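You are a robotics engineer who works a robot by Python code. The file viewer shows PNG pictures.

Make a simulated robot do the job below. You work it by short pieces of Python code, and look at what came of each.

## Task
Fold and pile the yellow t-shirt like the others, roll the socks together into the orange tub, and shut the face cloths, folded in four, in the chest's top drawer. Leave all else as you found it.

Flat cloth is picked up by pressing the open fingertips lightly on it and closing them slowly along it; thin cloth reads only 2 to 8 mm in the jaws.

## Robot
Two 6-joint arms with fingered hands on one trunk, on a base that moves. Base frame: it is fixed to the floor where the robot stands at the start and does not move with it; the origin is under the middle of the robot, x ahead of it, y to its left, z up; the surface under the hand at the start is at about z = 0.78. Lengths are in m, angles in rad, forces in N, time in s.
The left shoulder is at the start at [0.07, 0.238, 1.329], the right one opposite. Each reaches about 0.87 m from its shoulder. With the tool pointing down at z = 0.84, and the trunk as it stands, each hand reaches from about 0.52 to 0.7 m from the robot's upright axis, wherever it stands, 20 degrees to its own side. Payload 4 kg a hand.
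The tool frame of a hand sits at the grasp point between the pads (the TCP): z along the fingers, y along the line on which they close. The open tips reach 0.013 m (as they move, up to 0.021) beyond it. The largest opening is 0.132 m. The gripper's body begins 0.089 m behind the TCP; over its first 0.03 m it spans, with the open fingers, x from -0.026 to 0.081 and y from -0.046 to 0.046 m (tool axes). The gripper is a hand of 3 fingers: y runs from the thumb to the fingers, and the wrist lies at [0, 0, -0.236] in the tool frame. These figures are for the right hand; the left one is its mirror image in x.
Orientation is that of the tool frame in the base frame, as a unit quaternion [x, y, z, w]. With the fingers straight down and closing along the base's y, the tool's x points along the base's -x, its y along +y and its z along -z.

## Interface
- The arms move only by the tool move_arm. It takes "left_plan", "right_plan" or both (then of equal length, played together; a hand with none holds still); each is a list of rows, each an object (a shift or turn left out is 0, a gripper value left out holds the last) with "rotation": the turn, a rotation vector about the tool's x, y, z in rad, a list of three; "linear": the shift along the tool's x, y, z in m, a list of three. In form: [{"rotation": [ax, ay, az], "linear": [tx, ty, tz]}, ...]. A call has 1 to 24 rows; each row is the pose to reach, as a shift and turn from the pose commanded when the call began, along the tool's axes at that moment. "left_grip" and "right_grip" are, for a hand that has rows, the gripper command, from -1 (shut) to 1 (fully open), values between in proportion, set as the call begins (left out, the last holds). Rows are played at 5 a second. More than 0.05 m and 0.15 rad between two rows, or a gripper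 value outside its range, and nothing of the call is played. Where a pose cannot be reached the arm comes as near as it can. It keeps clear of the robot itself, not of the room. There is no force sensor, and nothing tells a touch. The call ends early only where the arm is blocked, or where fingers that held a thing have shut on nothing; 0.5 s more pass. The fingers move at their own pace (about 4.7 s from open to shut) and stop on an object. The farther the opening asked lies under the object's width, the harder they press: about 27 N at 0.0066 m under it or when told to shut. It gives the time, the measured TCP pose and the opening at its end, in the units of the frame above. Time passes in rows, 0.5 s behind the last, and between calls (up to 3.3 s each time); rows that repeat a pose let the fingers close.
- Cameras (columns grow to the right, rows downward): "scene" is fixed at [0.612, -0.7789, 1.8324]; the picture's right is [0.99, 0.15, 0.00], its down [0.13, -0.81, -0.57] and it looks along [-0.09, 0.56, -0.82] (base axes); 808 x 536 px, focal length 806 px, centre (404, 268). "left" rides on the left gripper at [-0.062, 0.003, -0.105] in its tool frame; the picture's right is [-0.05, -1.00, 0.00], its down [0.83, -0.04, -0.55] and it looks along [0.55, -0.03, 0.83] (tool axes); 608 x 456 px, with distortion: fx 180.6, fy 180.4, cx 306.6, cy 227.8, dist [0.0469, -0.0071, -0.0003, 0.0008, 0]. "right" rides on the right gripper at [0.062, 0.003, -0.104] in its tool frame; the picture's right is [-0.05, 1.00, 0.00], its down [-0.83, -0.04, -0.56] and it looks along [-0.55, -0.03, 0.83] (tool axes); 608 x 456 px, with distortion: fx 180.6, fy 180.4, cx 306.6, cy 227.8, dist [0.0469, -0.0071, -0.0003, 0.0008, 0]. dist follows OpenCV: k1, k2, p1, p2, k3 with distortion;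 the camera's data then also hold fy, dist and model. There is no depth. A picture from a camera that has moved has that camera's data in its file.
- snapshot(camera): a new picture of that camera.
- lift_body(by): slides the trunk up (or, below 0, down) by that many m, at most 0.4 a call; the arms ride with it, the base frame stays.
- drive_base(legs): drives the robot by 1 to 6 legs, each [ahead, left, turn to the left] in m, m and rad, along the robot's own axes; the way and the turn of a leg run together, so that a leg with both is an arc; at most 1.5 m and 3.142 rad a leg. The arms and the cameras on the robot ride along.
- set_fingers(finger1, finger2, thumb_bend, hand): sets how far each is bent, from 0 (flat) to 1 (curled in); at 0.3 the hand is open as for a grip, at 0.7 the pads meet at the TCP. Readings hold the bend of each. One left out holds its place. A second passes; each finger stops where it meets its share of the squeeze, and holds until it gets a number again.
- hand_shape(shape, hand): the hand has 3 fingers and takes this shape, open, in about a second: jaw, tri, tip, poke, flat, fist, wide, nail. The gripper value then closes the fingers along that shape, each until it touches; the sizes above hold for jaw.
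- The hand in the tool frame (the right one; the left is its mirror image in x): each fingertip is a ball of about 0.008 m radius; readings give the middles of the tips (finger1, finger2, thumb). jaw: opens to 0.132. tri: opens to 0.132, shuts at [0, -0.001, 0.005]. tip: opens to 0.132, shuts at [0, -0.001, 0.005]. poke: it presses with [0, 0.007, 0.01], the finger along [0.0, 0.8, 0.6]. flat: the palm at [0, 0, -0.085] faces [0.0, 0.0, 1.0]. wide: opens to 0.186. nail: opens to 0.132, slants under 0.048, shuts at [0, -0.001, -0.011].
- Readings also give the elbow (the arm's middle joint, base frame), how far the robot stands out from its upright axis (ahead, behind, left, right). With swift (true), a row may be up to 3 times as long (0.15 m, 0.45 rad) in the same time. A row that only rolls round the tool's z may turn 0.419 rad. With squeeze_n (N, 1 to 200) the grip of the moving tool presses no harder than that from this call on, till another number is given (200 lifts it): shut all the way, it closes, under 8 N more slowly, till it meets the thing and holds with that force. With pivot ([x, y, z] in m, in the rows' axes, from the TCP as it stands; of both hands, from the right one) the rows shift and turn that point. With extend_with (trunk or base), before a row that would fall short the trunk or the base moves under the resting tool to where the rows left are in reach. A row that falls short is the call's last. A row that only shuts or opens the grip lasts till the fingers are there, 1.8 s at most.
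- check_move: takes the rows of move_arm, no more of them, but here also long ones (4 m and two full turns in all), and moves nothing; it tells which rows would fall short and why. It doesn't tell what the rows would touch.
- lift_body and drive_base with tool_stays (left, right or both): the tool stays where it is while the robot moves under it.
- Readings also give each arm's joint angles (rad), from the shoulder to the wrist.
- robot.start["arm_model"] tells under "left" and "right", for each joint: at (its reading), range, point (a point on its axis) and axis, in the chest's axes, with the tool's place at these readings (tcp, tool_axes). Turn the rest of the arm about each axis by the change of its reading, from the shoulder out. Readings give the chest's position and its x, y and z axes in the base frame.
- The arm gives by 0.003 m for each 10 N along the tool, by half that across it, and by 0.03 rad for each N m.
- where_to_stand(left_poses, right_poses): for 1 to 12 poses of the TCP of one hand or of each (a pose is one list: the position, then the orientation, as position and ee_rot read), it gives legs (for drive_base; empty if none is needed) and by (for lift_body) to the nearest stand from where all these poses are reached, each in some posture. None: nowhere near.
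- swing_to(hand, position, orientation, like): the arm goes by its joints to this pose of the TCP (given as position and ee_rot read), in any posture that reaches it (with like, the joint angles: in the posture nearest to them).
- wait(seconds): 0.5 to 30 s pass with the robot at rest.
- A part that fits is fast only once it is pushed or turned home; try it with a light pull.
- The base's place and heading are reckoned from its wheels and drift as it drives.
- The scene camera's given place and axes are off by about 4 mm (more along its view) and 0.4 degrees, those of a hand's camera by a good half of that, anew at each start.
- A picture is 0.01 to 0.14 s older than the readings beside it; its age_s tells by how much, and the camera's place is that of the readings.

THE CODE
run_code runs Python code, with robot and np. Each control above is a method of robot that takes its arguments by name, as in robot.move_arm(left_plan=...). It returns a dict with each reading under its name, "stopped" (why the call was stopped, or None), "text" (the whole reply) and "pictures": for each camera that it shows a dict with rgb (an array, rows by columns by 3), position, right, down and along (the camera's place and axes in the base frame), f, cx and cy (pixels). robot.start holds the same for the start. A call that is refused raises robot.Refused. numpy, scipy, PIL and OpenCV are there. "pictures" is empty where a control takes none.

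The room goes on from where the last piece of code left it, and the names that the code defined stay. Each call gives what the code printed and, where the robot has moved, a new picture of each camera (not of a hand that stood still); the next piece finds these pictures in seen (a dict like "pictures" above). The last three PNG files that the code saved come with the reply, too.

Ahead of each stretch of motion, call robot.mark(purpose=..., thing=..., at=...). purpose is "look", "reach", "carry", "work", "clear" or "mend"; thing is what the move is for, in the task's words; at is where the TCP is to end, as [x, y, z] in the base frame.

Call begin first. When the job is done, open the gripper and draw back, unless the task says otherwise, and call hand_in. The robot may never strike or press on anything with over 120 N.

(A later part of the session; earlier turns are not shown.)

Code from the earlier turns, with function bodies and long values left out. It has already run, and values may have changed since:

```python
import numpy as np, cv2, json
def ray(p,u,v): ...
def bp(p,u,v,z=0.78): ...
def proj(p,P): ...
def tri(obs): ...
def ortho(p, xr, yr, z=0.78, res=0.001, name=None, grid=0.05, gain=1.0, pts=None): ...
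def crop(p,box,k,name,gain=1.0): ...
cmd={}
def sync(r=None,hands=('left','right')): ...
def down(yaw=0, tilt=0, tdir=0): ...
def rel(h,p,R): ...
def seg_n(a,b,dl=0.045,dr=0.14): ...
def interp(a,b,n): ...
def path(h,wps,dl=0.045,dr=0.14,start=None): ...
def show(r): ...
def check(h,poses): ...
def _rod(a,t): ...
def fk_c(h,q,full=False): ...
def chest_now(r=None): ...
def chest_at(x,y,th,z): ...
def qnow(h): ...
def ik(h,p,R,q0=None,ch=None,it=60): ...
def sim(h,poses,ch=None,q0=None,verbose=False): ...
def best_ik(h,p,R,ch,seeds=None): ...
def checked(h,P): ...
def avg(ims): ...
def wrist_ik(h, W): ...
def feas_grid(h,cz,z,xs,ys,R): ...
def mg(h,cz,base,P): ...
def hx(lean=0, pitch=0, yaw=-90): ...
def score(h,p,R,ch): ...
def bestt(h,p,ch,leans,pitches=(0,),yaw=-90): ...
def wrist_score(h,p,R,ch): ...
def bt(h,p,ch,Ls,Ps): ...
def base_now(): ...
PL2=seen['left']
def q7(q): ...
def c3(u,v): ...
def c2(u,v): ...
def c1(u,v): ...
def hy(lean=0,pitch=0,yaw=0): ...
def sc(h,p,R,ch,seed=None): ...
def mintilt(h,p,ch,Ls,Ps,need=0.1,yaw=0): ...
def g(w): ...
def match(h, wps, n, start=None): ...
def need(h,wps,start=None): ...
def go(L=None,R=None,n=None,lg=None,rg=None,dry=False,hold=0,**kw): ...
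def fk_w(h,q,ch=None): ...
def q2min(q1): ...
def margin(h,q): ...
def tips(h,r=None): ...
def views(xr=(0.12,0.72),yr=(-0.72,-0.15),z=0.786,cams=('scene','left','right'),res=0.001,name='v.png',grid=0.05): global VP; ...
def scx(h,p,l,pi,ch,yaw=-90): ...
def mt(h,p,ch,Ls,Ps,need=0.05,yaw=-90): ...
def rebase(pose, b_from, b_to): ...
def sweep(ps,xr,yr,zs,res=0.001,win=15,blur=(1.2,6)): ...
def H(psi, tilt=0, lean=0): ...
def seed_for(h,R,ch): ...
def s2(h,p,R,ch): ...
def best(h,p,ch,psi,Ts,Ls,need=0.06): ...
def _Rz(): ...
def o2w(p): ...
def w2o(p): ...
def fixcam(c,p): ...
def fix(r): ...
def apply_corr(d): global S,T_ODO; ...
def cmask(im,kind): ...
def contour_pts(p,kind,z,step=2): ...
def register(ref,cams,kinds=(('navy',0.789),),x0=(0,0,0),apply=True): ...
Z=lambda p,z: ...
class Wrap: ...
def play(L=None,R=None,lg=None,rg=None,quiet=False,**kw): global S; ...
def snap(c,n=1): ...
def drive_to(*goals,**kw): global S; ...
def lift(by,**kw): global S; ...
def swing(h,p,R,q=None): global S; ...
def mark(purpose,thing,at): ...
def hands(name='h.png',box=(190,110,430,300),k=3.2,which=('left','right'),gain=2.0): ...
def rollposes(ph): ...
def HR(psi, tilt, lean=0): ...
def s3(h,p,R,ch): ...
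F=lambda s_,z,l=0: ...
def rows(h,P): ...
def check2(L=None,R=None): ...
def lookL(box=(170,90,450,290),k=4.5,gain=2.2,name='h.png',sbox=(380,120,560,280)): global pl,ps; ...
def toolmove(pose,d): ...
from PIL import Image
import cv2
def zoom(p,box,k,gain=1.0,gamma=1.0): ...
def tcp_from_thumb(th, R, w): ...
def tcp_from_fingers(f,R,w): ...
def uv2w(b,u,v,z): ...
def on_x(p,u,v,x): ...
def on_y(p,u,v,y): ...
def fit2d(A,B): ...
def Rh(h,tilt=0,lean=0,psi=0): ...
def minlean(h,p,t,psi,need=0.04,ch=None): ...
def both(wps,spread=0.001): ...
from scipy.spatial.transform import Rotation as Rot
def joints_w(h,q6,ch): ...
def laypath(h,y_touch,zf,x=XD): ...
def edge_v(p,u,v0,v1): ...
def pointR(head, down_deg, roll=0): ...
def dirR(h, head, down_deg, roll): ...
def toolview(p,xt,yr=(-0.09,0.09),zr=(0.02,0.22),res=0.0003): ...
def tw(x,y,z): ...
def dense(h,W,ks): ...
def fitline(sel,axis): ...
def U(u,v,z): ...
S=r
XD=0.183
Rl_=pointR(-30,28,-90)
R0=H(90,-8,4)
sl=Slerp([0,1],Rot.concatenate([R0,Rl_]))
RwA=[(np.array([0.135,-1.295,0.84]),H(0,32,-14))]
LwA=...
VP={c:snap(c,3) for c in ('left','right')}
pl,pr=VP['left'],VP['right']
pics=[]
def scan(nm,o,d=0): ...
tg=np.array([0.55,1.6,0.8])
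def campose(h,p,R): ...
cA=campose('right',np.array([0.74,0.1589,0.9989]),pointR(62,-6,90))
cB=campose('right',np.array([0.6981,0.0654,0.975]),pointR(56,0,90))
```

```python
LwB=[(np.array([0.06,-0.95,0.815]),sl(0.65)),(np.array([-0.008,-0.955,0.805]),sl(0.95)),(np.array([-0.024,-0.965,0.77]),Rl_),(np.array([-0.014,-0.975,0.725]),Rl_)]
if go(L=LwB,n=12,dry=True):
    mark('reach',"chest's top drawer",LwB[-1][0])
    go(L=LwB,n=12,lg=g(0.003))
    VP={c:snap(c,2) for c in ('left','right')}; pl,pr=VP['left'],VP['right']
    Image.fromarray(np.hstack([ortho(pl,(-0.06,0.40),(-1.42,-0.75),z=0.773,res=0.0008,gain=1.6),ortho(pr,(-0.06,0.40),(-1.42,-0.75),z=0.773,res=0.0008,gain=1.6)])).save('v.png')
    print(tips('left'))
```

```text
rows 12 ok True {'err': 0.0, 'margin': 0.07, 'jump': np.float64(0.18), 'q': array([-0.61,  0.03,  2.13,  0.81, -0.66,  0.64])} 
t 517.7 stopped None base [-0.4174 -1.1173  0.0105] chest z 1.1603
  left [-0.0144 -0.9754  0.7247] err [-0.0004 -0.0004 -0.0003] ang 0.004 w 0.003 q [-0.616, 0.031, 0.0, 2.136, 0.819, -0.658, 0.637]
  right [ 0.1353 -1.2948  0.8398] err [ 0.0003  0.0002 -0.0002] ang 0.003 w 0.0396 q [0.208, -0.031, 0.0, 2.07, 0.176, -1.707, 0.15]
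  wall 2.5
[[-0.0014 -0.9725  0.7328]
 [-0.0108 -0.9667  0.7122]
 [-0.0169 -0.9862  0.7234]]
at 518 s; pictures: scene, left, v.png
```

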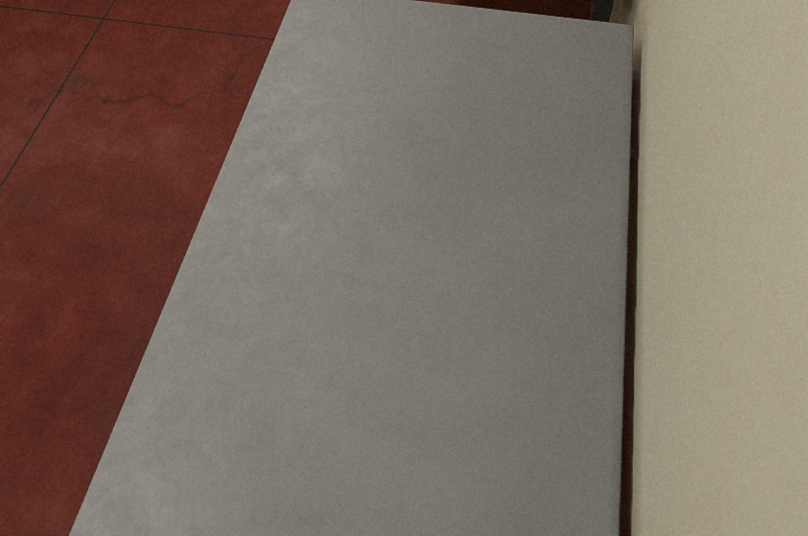

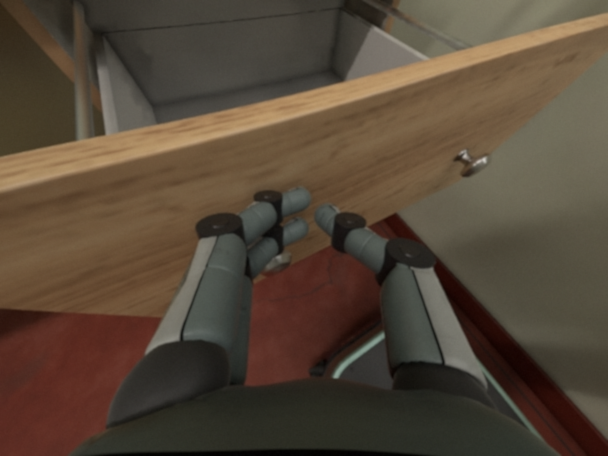

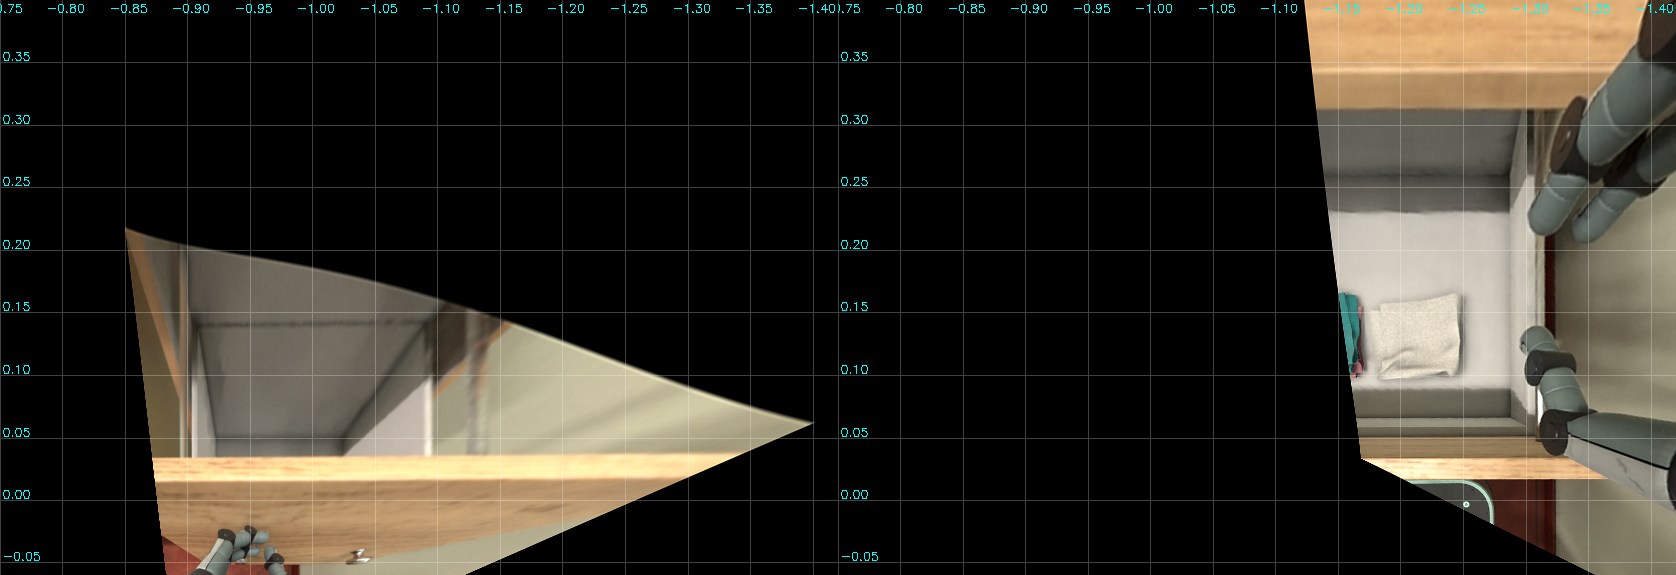

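```python
xs_=[-0.008,-0.002,0.008,0.024,0.045,0.07,0.097,0.125,0.153,0.18,0.205,0.228,0.248,0.264,0.275,0.283,0.288]
Lp=[(np.array([x,-0.975,0.725]),pointR(-30+4*max(0,x)/0.29,28,-90)) for x in xs_]
print(sim('left',Lp))
if check2(Lp,None):
    mark('work',"chest's top drawer",[0.297,-0.975,0.725])
    try: play(L=Lp)
    except RuntimeError as e: print(e)
    print(np.round(tips('left'),4),S['left_bend'])
    VP={c:snap(c,2) for c in ('left','right')}; pl,pr=VP['left'],VP['right']
    Image.fromarray(np.hstack([zoom(pl,(0,0,608,456),1.4,1.5,0.85),zoom(pr,(0,0,608,456),1.4,1.5,0.85)])).save('z.png')
```

```text
{'err': 0.0, 'margin': 0.09, 'jump': np.float64(0.09), 'q': array([ 0.34, -0.02,  1.22,  0.68, -0.65,  0.75])}
t 521.5 stopped None base [-0.4174 -1.1173  0.0105] chest z 1.1604
  left [ 0.2832 -0.9782  0.723 ] err [-0.0048 -0.0032 -0.002 ] ang 0.010 w 0.0033 q [0.323, -0.023, 0.0, 1.244, 0.681, -0.66, 0.754]
  right [ 0.1344 -1.2955  0.8401] err [-0.0006 -0.0005  0.0001] ang 0.006 w 0.0396 q [0.208, -0.031, 0.0, 2.072, 0.176, -1.707, 0.15]
  wall 8.7
[[ 0.2982 -0.973   0.7309]
 [ 0.2863 -0.9693  0.7105]
 [ 0.2813 -0.9891  0.7217]] [0.68, 0.69, 0.69]
at 521 s; pictures: scene, left, z.png
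```

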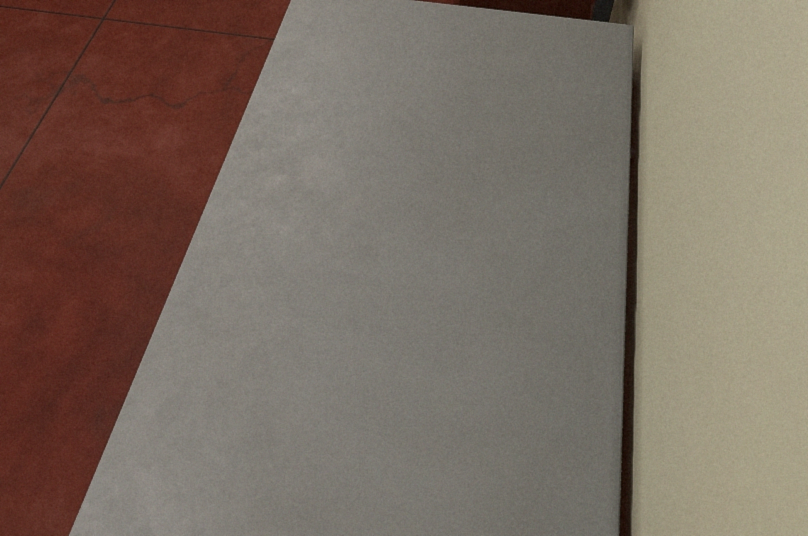

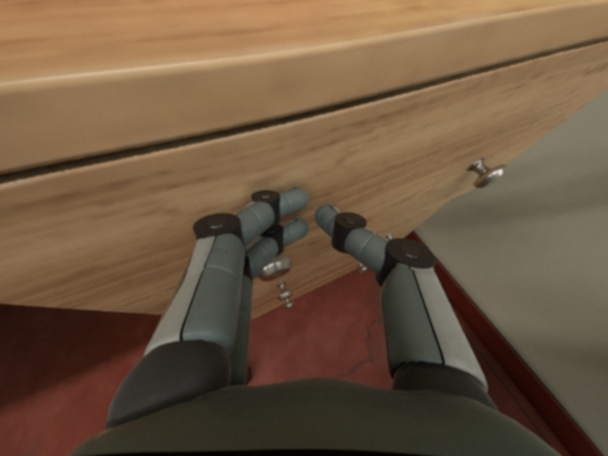

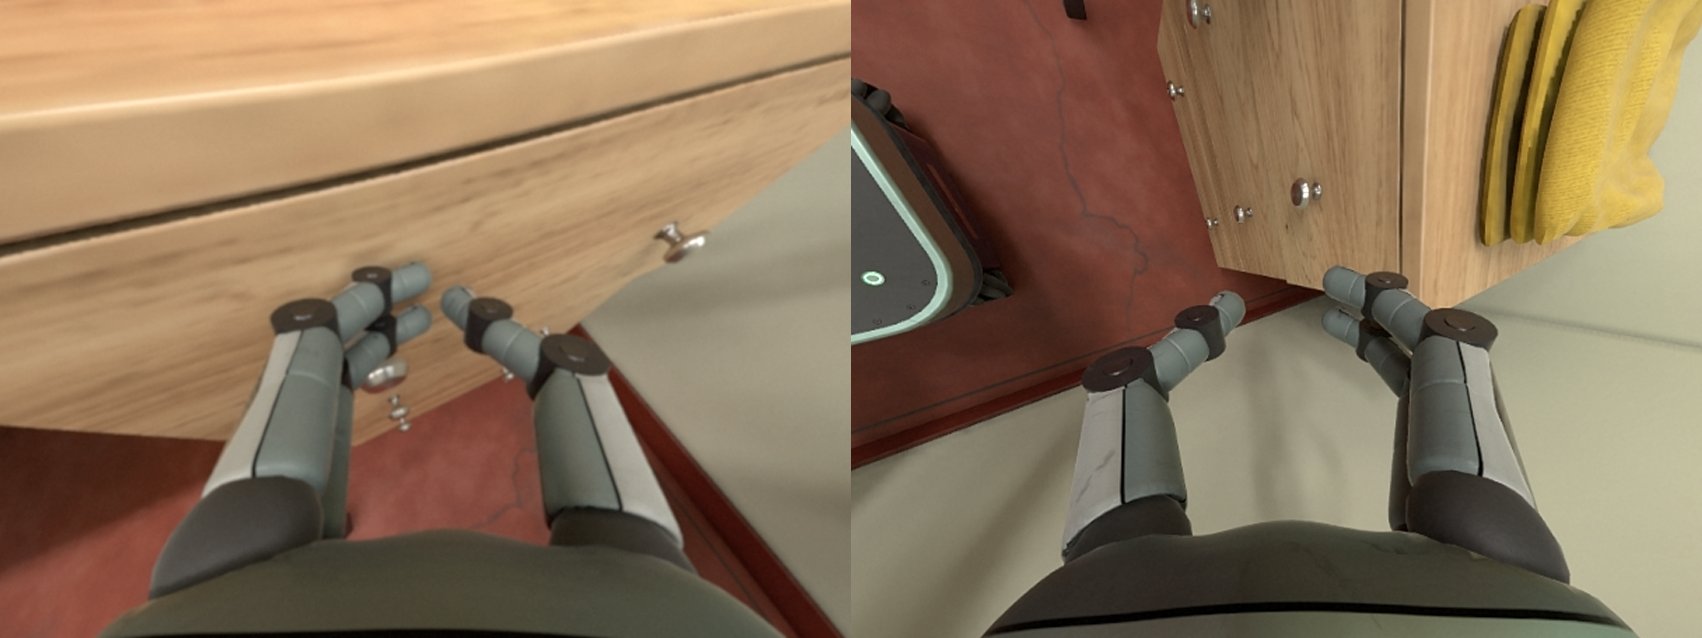

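```python
pr=snap('right',5); pl=snap('left',3)
Image.fromarray(np.hstack([zoom(pr,(240,115,350,175),10,1.7,0.85)])).save('z.png')
Image.fromarray(zoom(pr,(200,0,440,230),4,1.6,0.85)).save('h.png')
print(np.round(pr['position'],3))
```

```text
[ 0.082 -1.257  0.943]
at 521 s; pictures: z.png, h.png
```

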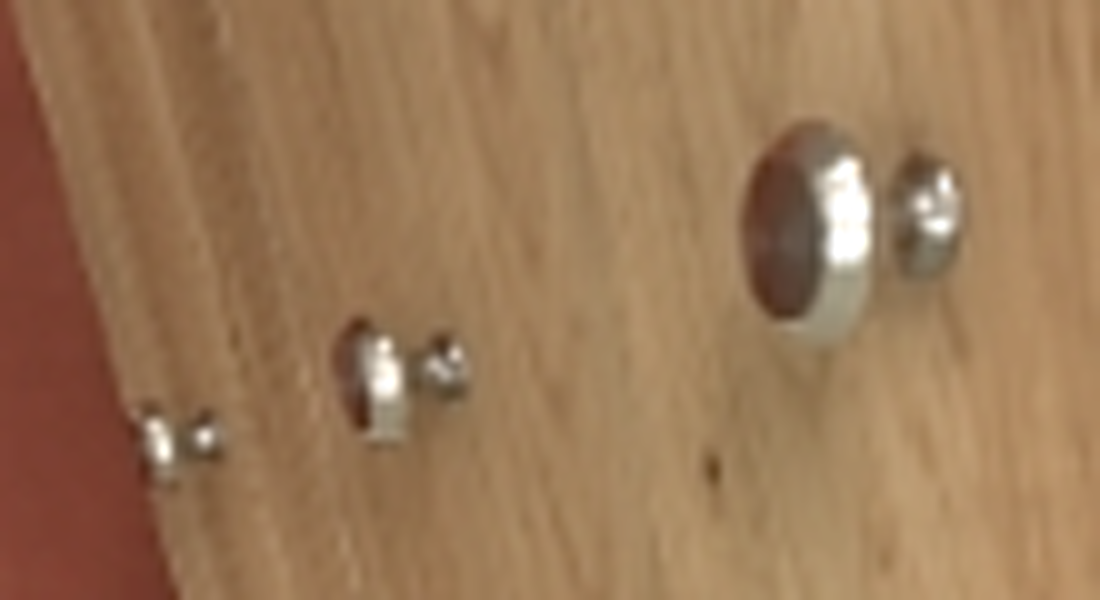

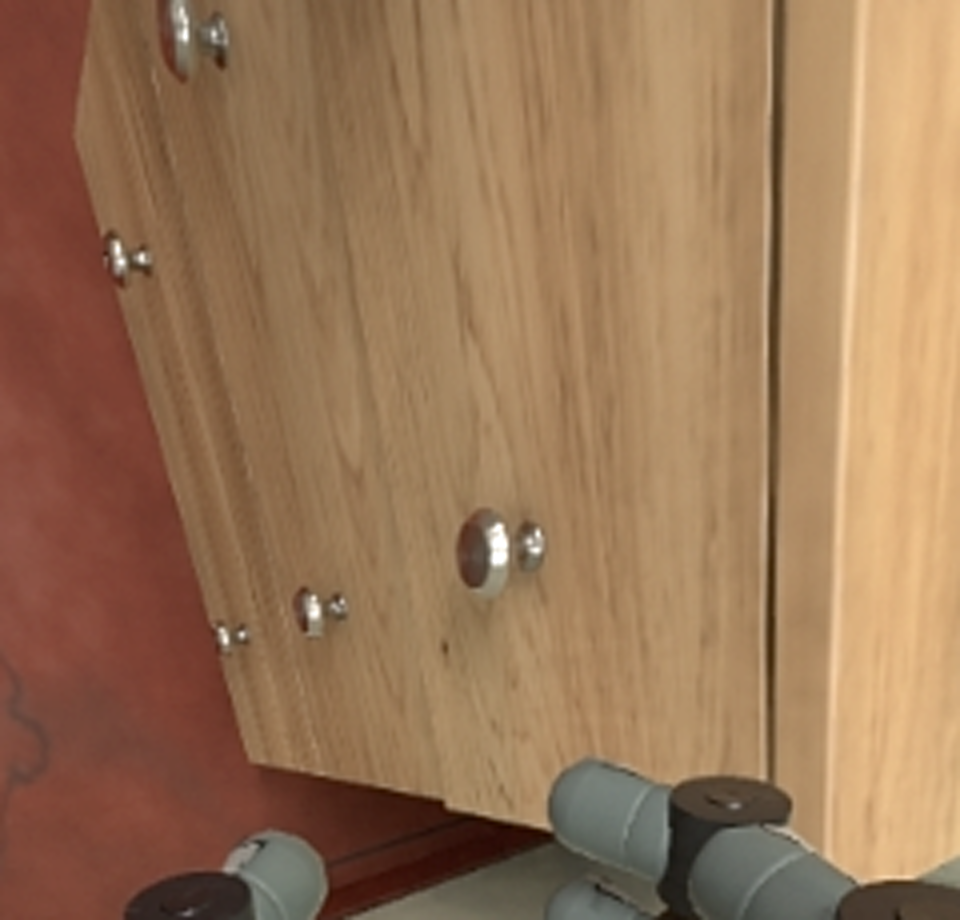

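```python
Rq=cmd['left'][1]
Lp=[(np.array([x,-0.975,0.725]),Rq) for x in (0.292,0.296,0.299,0.3015)]
mark('work',"chest's top drawer",Lp[-1][0])
try: play(L=Lp)
except RuntimeError as e: print(e)
print(np.round(tips('left'),4),S['left_bend'])
pr2=snap('right',5)
Image.fromarray(np.hstack([zoom(pr,(240,110,430,225),4.5,1.6,0.85),zoom(pr2,(240,110,430,225),4.5,1.6,0.85)])).save('z.png')
```

```text
t 522.7 stopped None base [-0.4175 -1.1173  0.0105] chest z 1.1603
  left [ 0.2944 -0.9766  0.7228] err [-0.0071 -0.0016 -0.0022] ang 0.005 w 0.003 q [0.365, -0.021, 0.0, 1.18, 0.696, -0.642, 0.735]
  right [ 0.1338 -1.2949  0.8404] err [-0.0012  0.0001  0.0004] ang 0.003 w 0.0396 q [0.208, -0.031, 0.0, 2.07, 0.176, -1.707, 0.15]
  wall 1.9
[[ 0.307  -0.9731  0.7309]
 [ 0.2974 -0.9677  0.7103]
 [ 0.2926 -0.9875  0.7215]] [0.69, 0.69, 0.69]
at 523 s; pictures: scene, left, z.png
```

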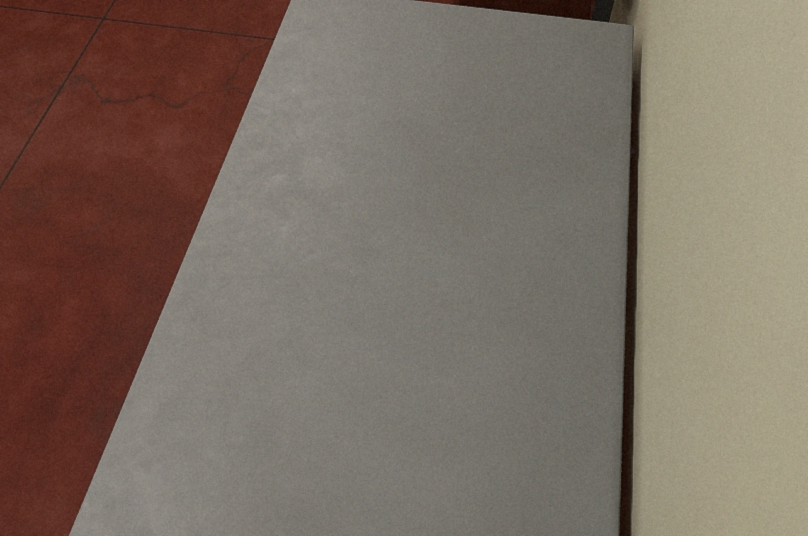

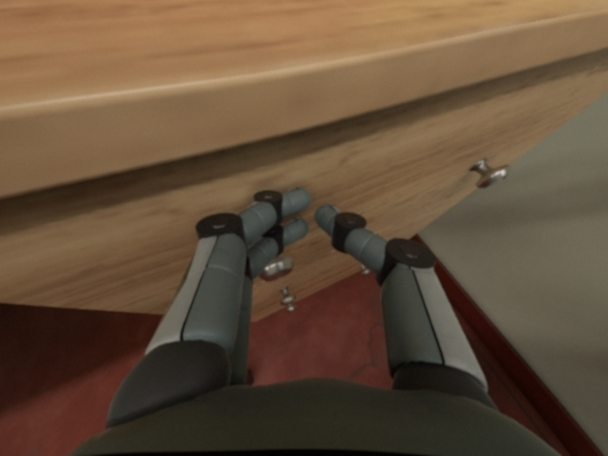

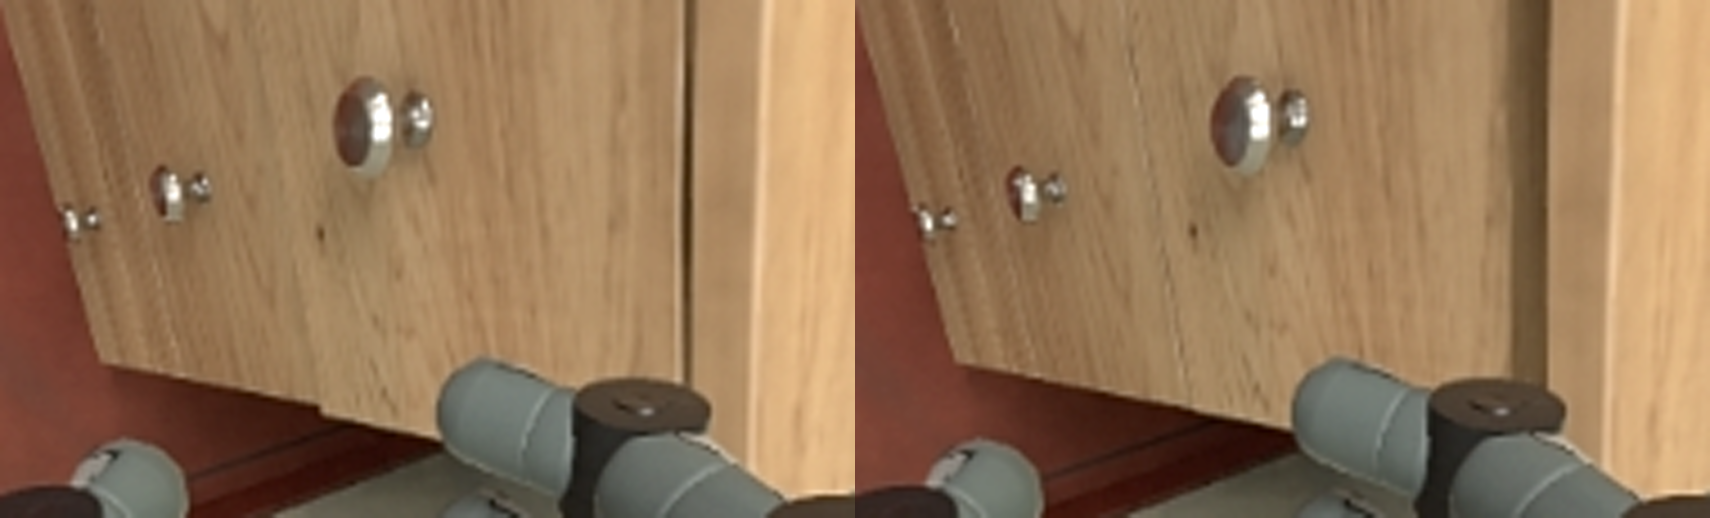

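```python
pr2=snap('right',10)
def edgefit(p):
    a=p['rgb'].astype(float)[...,1]; out=[]
    for u in range(265,336):
        v0=int(round(190.3+(u-262)*0.222)); col=a[v0-5:v0+7,u]; hi=col[:3].mean(); lo=col[-3:].mean()
        v=v0-5+np.clip((col-lo)/(hi-lo),0,1).sum()-0.5
        o,d=ray(p,u,v); X=o+d*(-1.373-o[1])/d[1]; out.append((u,v,X[0],X[2]))
    return np.array(out)
for p_ in (pr,pr2):
    E_=edgefit(p_); lo_=E_[(E_[:,0]>284)&(E_[:,0]<308)]; hi_=E_[E_[:,0]>318]
    c_=np.polyfit(E_[E_[:,0]<308,0],E_[E_[:,0]<308,1],1)
    print('step px',np.round((hi_[:,1]-np.polyval(c_,hi_[:,0])).mean(),2),'x lower',lo_[:,2].mean().round(4),'x top',hi_[:,2].mean().round(4))
Image.fromarray(np.vstack([zoom(pr,(255,180,345,215),14,1.7,0.85),zoom(pr2,(255,180,345,215),14,1.7,0.85)])).save('z.png')
```

```text
step px 2.23 x lower 0.3343 x top 0.3215
step px 0.1 x lower 0.3335 x top 0.3321
at 523 s; pictures: z.png
```

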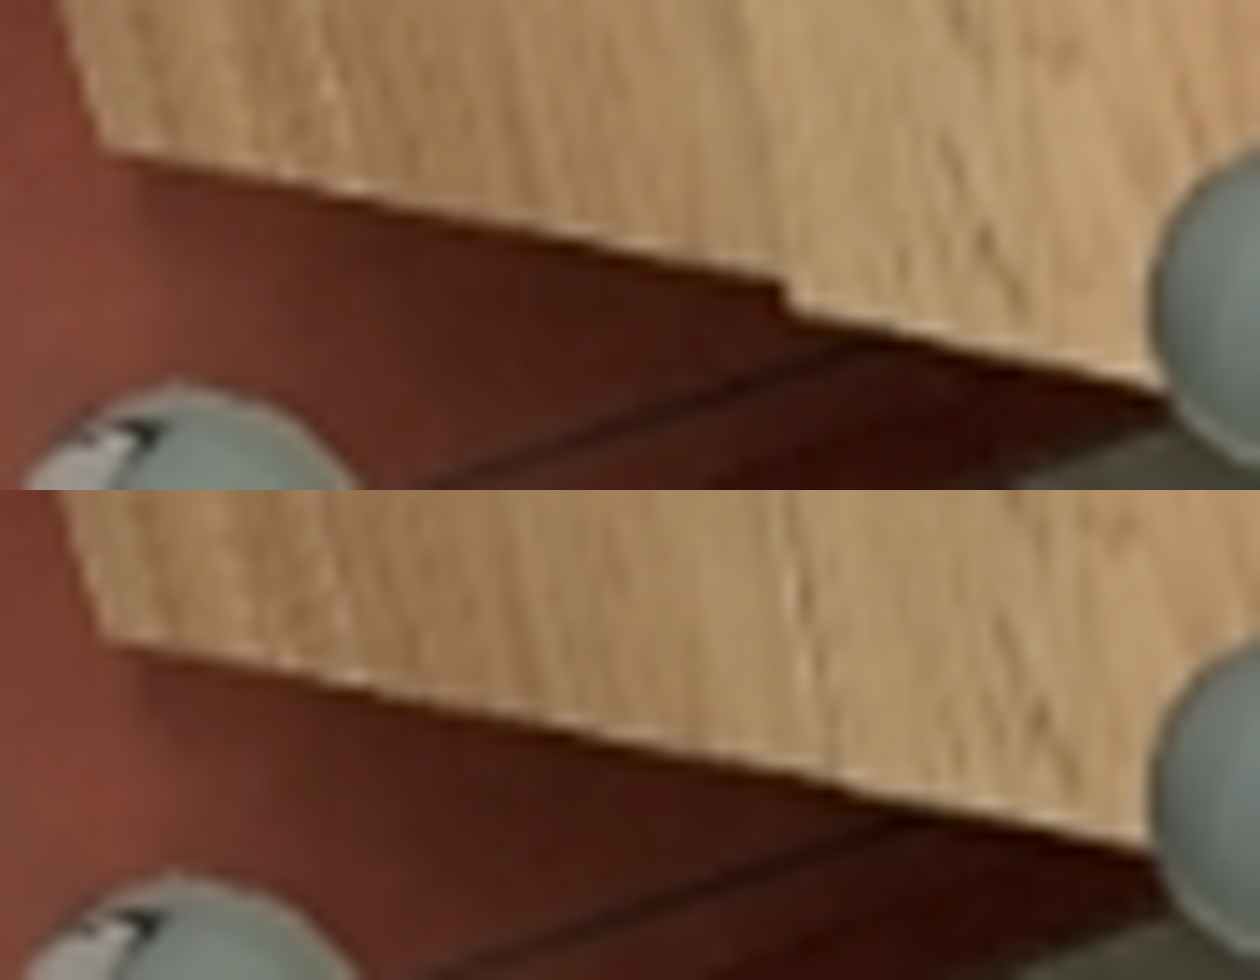

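```python
ch=chest_now(); c0=snap('right')
def campose0(p,R):
    p0,R0_=np.array(S['right_position']),Rot.from_quat(S['right_ee_rot']); Rd_=R*R0_.inv()
    o=dict(c0); o['position']=p+Rd_.apply(c0['position']-p0)
    for k in ('right','down','along'): o[k]=Rd_.apply(c0[k])
    return o
for p_ in ([0.18,-1.25,1.10],[0.18,-1.22,1.18],[0.16,-1.24,1.25]):
  for hd,dn,ro in ((32,5,90),(36,10,90),(30,0,90),(40,10,60),(45,15,0),(38,15,0)):
    p_=np.array(p_); R_=pointR(hd,dn,ro); W=[(p_,R_)]; P_=match('right',W,need('right',W)); o=sim('right',P_)
    q=qnow('right'); ymin=0
    for pp,RRr in P_:
        q,e=ik('right',pp,RRr,q); ymin=min(ymin,joints_w('right',q,ch)[3][1])
    cp=campose0(p_,R_)
    print(p_,hd,dn,ro,len(P_),o['err'],o['margin'],'elbow y',round(ymin,2),'heap',np.round(proj(cp,[0.69,2.2,0.8])),'tub',np.round(proj(cp,[0.5,-0.97,0.85])),'pile',np.round(proj(cp,[0.5,-1.23,0.85])))
```

```text
[ 0.18 -1.25  1.1 ] 32 5 90 10 0.0 0.2 elbow y -1.44 heap [ 72. 132.] tub [290. 206.] pile [367. 230.]
[ 0.18 -1.25  1.1 ] 36 10 90 9 0.0 0.2 elbow y -1.44 heap [ 87. 107.] tub [298. 192.] pile [375. 220.]
[ 0.18 -1.25  1.1 ] 30 0 90 10 0.0 0.2 elbow y -1.44 heap [ 69. 153.] tub [286. 220.] pile [364. 241.]
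[ 0.18 -1.25  1.1 ] 40 10 60 7 0.0 0.21 elbow y -1.45 heap [ 72. -63.] tub [280. 185.] pile [334. 245.]
[ 0.18 -1.25  1.1 ] 45 15 0 8 0.0 0.16 elbow y -1.46 heap [ 357. -255.] tub [263. 146.] pile [245. 232.]
[ 0.18 -1.25  1.1 ] 38 15 0 7 0.0 0.15 elbow y -1.43 heap [ 362. -502.] tub [259. 125.] pile [247. 218.]
[ 0.18 -1.22  1.18] 32 5 90 10 0.0 0.18 elbow y -1.4 heap [ 79. 140.] tub [299. 228.] pile [373. 254.]
[ 0.18 -1.22  1.18] 36 10 90 9 0.0 0.18 elbow y -1.4 heap [ 95. 115.] tub [307. 214.] pile [380. 245.]
[ 0.18 -1.22  1.18] 30 0 90 10 0.0 0.14 elbow y -1.41 heap [ 75. 161.] tub [296. 241.] pile [371. 266.]
[ 0.18 -1.22  1.18] 40 10 60 8 0.0 0.17 elbow y -1.4 heap [ 76. -48.] tub [277. 209.] pile [327. 267.]
[ 0.18 -1.22  1.18] 45 15 0 8 0.0 0.14 elbow y -1.4 heap [ 344. -246.] tub [237. 155.] pile [217. 240.]
[ 0.18 -1.22  1.18] 38 15 0 8 0.0 0.12 elbow y -1.37 heap [ 343. -483.] tub [232. 136.] pile [220. 226.]
[ 0.16 -1.24  1.25] 32 5 90 10 0.0 0.19 elbow y -1.43 heap [ 86. 146.] tub [299. 237.] pile [365. 263.]
[ 0.16 -1.24  1.25] 36 10 90 9 0.0 0.19 elbow y -1.43 heap [101. 121.] tub [306. 223.] pile [371. 252.]
[ 0.16 -1.24  1.25] 30 0 90 10 0.0 0.2 elbow y -1.44 heap [ 82. 166.] tub [296. 251.] pile [363. 275.]
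[ 0.16 -1.24  1.25] 40 10 60 9 0.0 0.18 elbow y -1.43 heap [ 81. -35.] tub [272. 217.] pile [316. 270.]
[ 0.16 -1.24  1.25] 45 15 0 9 0.0 0.15 elbow y -1.43 heap [ 335. -235.] tub [222. 152.] pile [203. 231.]
[ 0.16 -1.24  1.25] 38 15 0 9 0.0 0.13 elbow y -1.41 heap [ 330. -459.] tub [217. 133.] pile [205. 217.]
at 523 s; pictures: none, as the robot has not moved
```

```python
Lw=[(np.array([0.255,-0.972,0.728]),Rq),(np.array([0.18,-0.955,0.78]),Rq),(np.array([0.12,-0.94,0.92]),pointR(-22,28,-90))]
Rw=[(np.array([0.16,-1.26,1.22]),pointR(25,3,90))]
n=12; o=sim('right',match('right',Rw,n)); q=qnow('right'); ymin=0
for pp,RRr in match('right',Rw,n):
    q,e=ik('right',pp,RRr,q); ymin=min(ymin,joints_w('right',q,ch)[3][1])
print(o,ymin)
if ymin>-1.46 and go(L=Lw,R=Rw,n=n,dry=True):
    mark('clear',"chest's top drawer",Lw[-1][0])
    go(L=Lw,R=Rw,n=n,lg=1,rg=1)
```

```text
{'err': 0.0, 'margin': 0.17, 'jump': np.float64(0.14), 'q': array([ 0.65,  0.08,  2.34,  0.48, -1.46,  1.56])} -1.4415988033538643
rows 12 ok True {'err': 0.0, 'margin': 0.13, 'jump': np.float64(0.13), 'q': array([-0.02,  0.1 ,  2.32,  0.41, -1.25,  1.34])} {'err': 0.0, 'margin': 0.17, 'jump': np.float64(0.14), 'q': array([ 0.65,  0.08,  2.34,  0.48, -1.46,  1.56])}
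t 525.7 stopped None base [-0.4174 -1.1173  0.0105] chest z 1.1603
  left [ 0.1196 -0.9405  0.9196] err [-0.0004 -0.0005 -0.0004] ang 0.007 w 0.1313 q [-0.028, 0.119, 0.0, 2.34, 0.428, -1.251, 1.353]
  right [ 0.1604 -1.26    1.2202] err [0.0004 0.     0.0002] ang 0.005 w 0.1321 q [0.654, 0.084, 0.0, 2.356, 0.489, -1.478, 1.569]
  wall 3.0
at 526 s; pictures: scene, right, left
```

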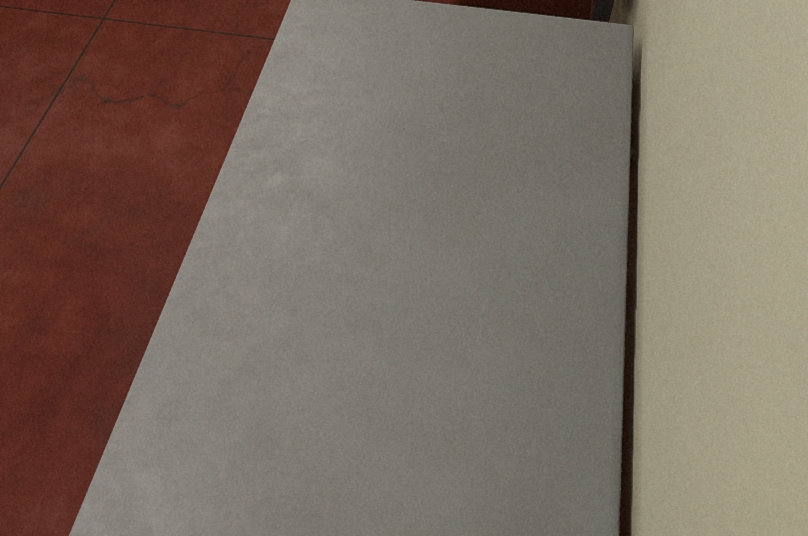

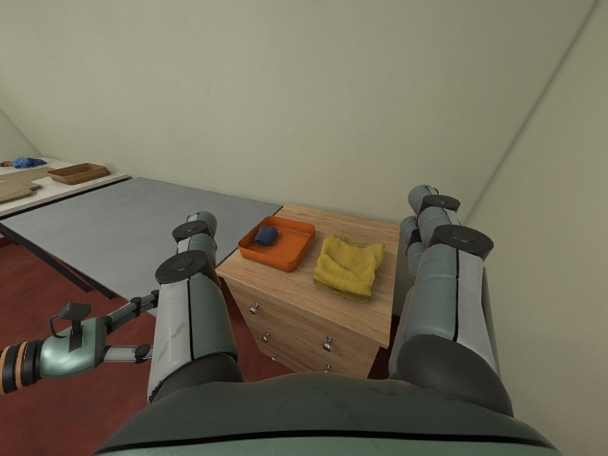

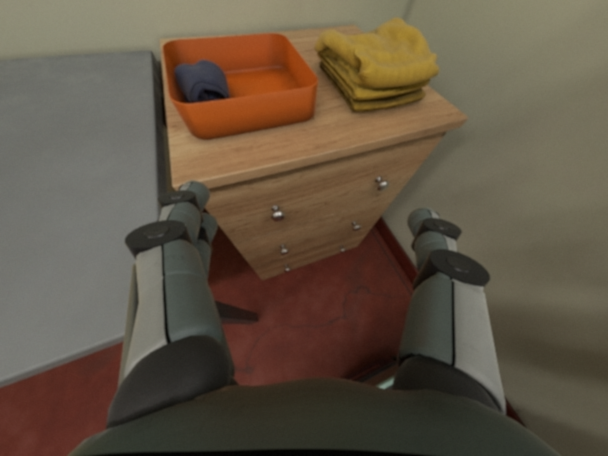

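```python
pr=snap('right',12); pl=snap('left',8)
Image.fromarray(zoom(pr,(0,140,120,215),12,1.5,0.9)).save('z.png')
Image.fromarray(np.hstack([zoom(pr,(225,195,405,315),5,1.6,0.85),cv2.resize(zoom(pl,(150,5,460,150),3,1.5,0.85),(930,435))[:0] if False else np.pad(zoom(pl,(150,5,460,150),3,1.5,0.85),((0,165),(0,0),(0,0)))])).save('h.png')
```

```text
at 526 s; pictures: z.png, h.png
```

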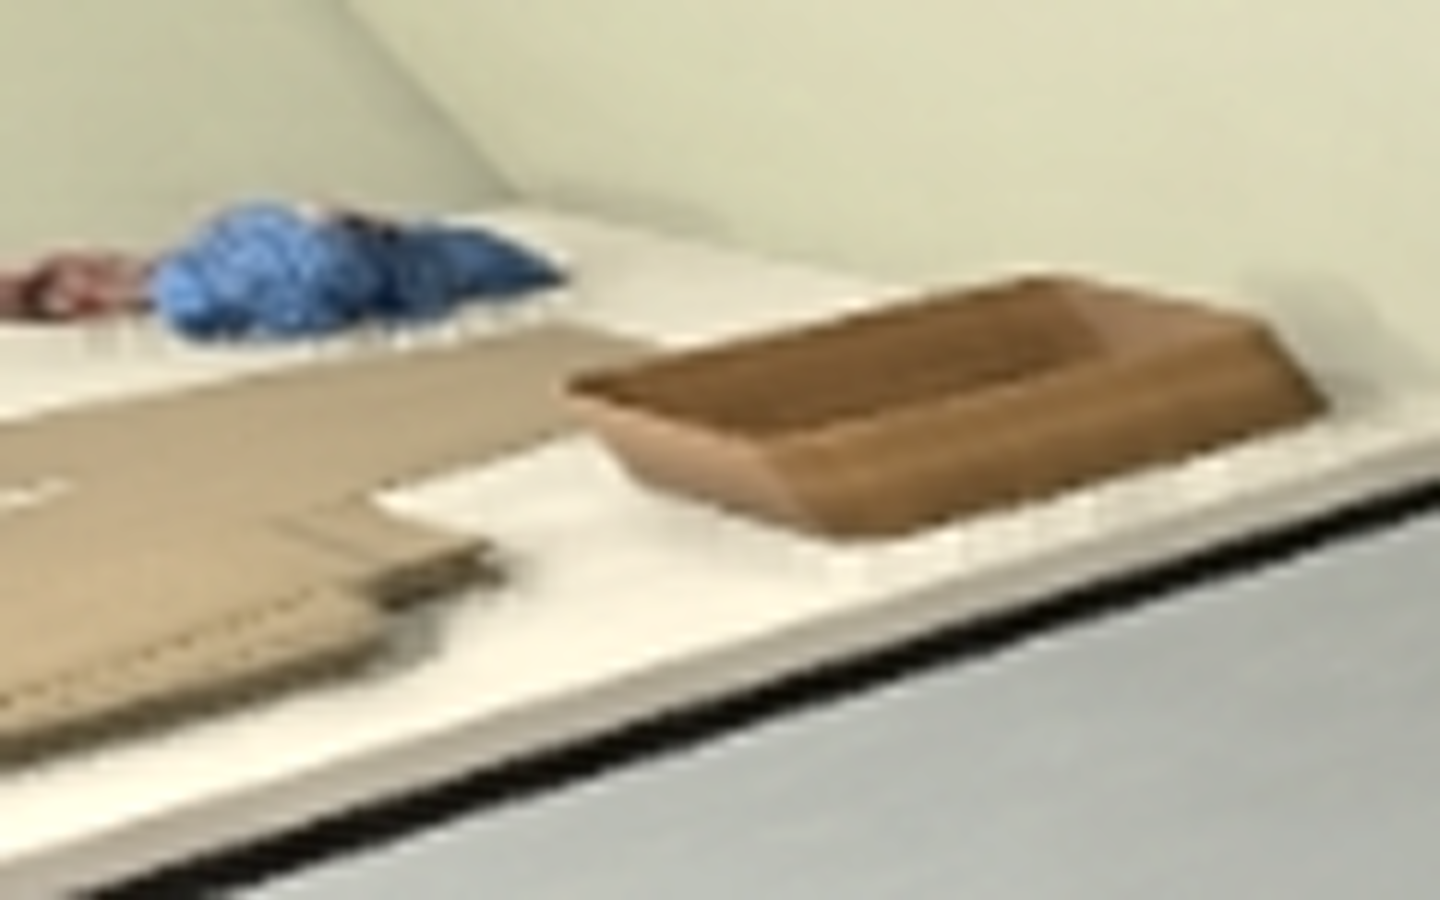

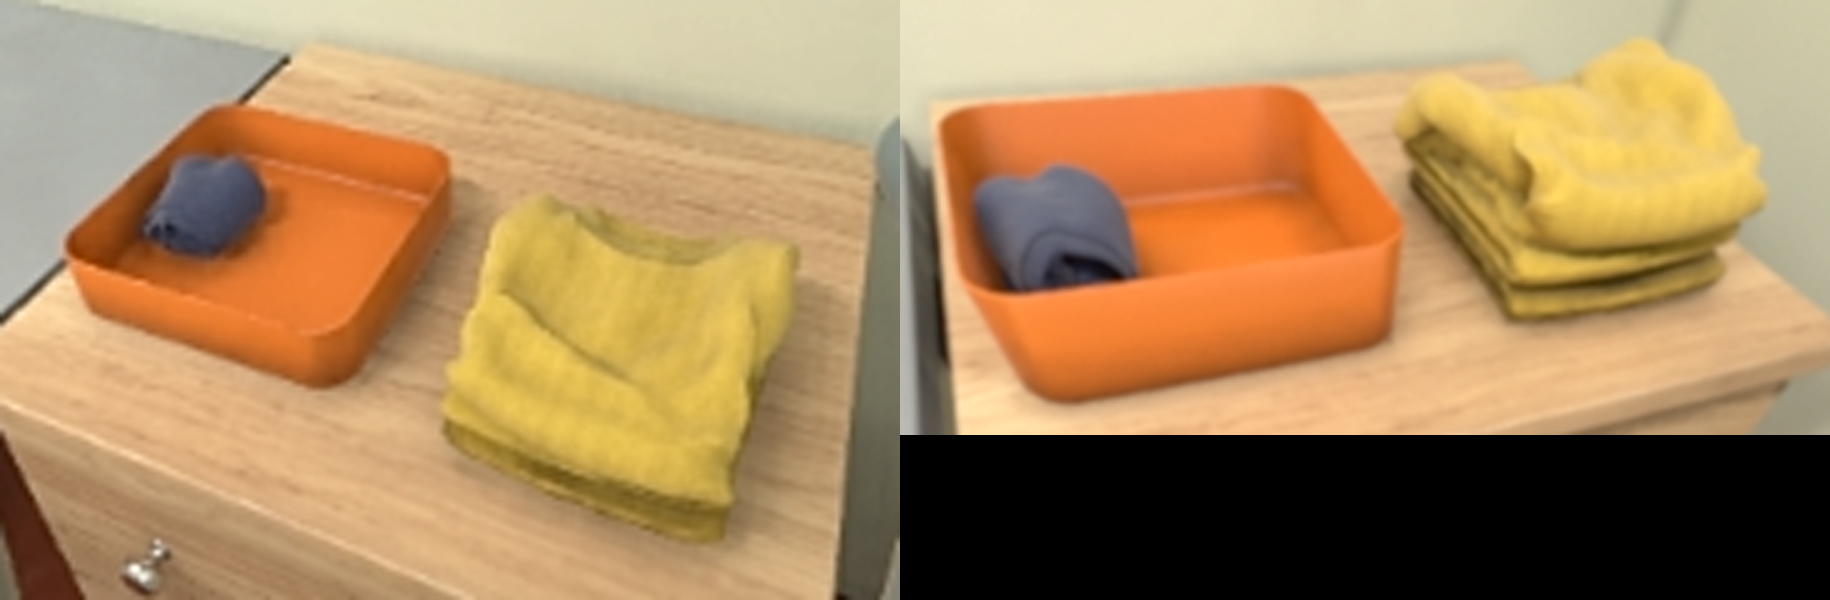

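```python
for nm,a,b_ in (('far right',(225+783/5,195+247/5),(150+740/3,5+44/3)),('far left',(225+543/5,195+197/5),(150+535/3,5+76/3)),('near left',(225+447/5,195+380/5),(150+632/3,5+205/3)),('near right',(225+733/5,195+480/5),(150+863/3,5+190/3)),('pile near right',(225+722/5,195+540/5),(150+822/3,5+275/3)),('pile near left',(225+447/5,195+440/5),(150+610/3,5+318/3))):
    X,e=tri([(pr,*a),(pl,*b_)]); print(nm,np.round(X,3),np.round(e[0],4))
for uv in ((0,165.5),(33,160)): print('red thing',np.round(bp(pr,*uv,0.775),2))
Image.fromarray(np.hstack([ortho(pr,(0.30,0.72),(-1.42,-0.80),z=0.86,res=0.0008,gain=1.4),cv2.resize(zoom(pl,(200,110,470,290),3,1.5,0.85),(788,525))])).save('v.png')
```

```text
far right [ 0.558 -1.32   0.881] 0.0017
far left [ 0.562 -1.159  0.873] 0.0002
near left [ 0.395 -1.154  0.863] 0.0052
near right [ 0.39  -1.32   0.858] 0.0007
pile near right [ 0.386 -1.322  0.811] 0.0001
pile near left [ 0.392 -1.154  0.805] 0.0021
red thing [0.5  2.42 0.78]
red thing [0.71 2.37 0.78]
at 526 s; pictures: v.png
```

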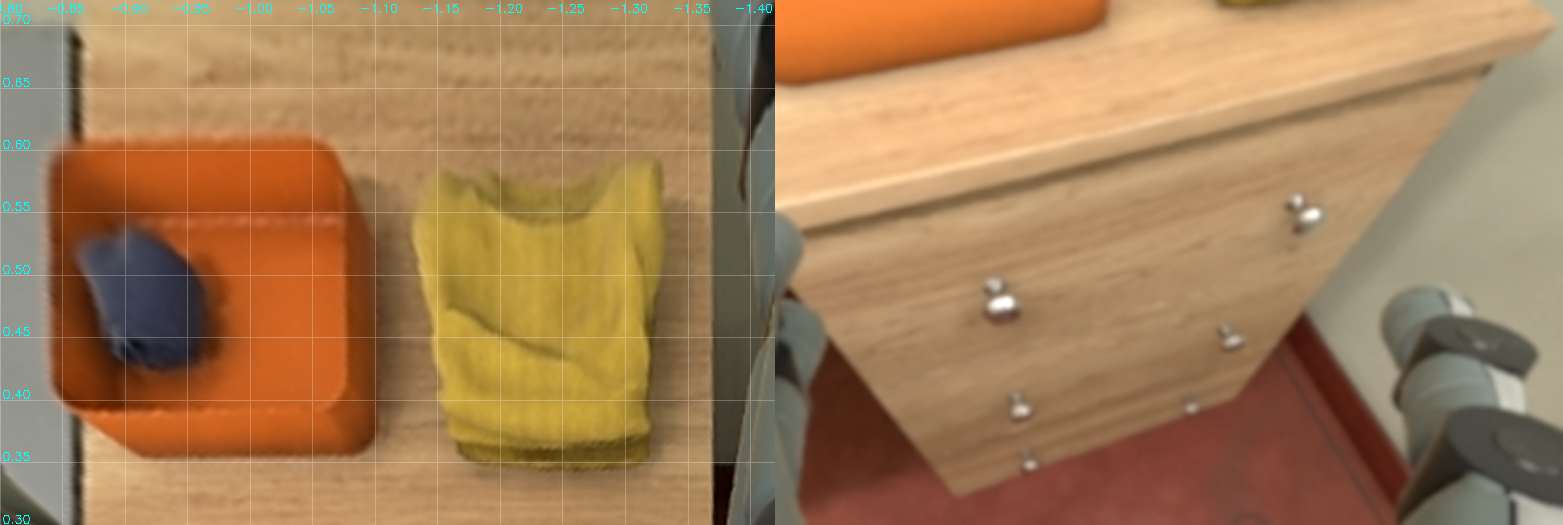

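Request:
hand_in()

```text
Handed in.
```

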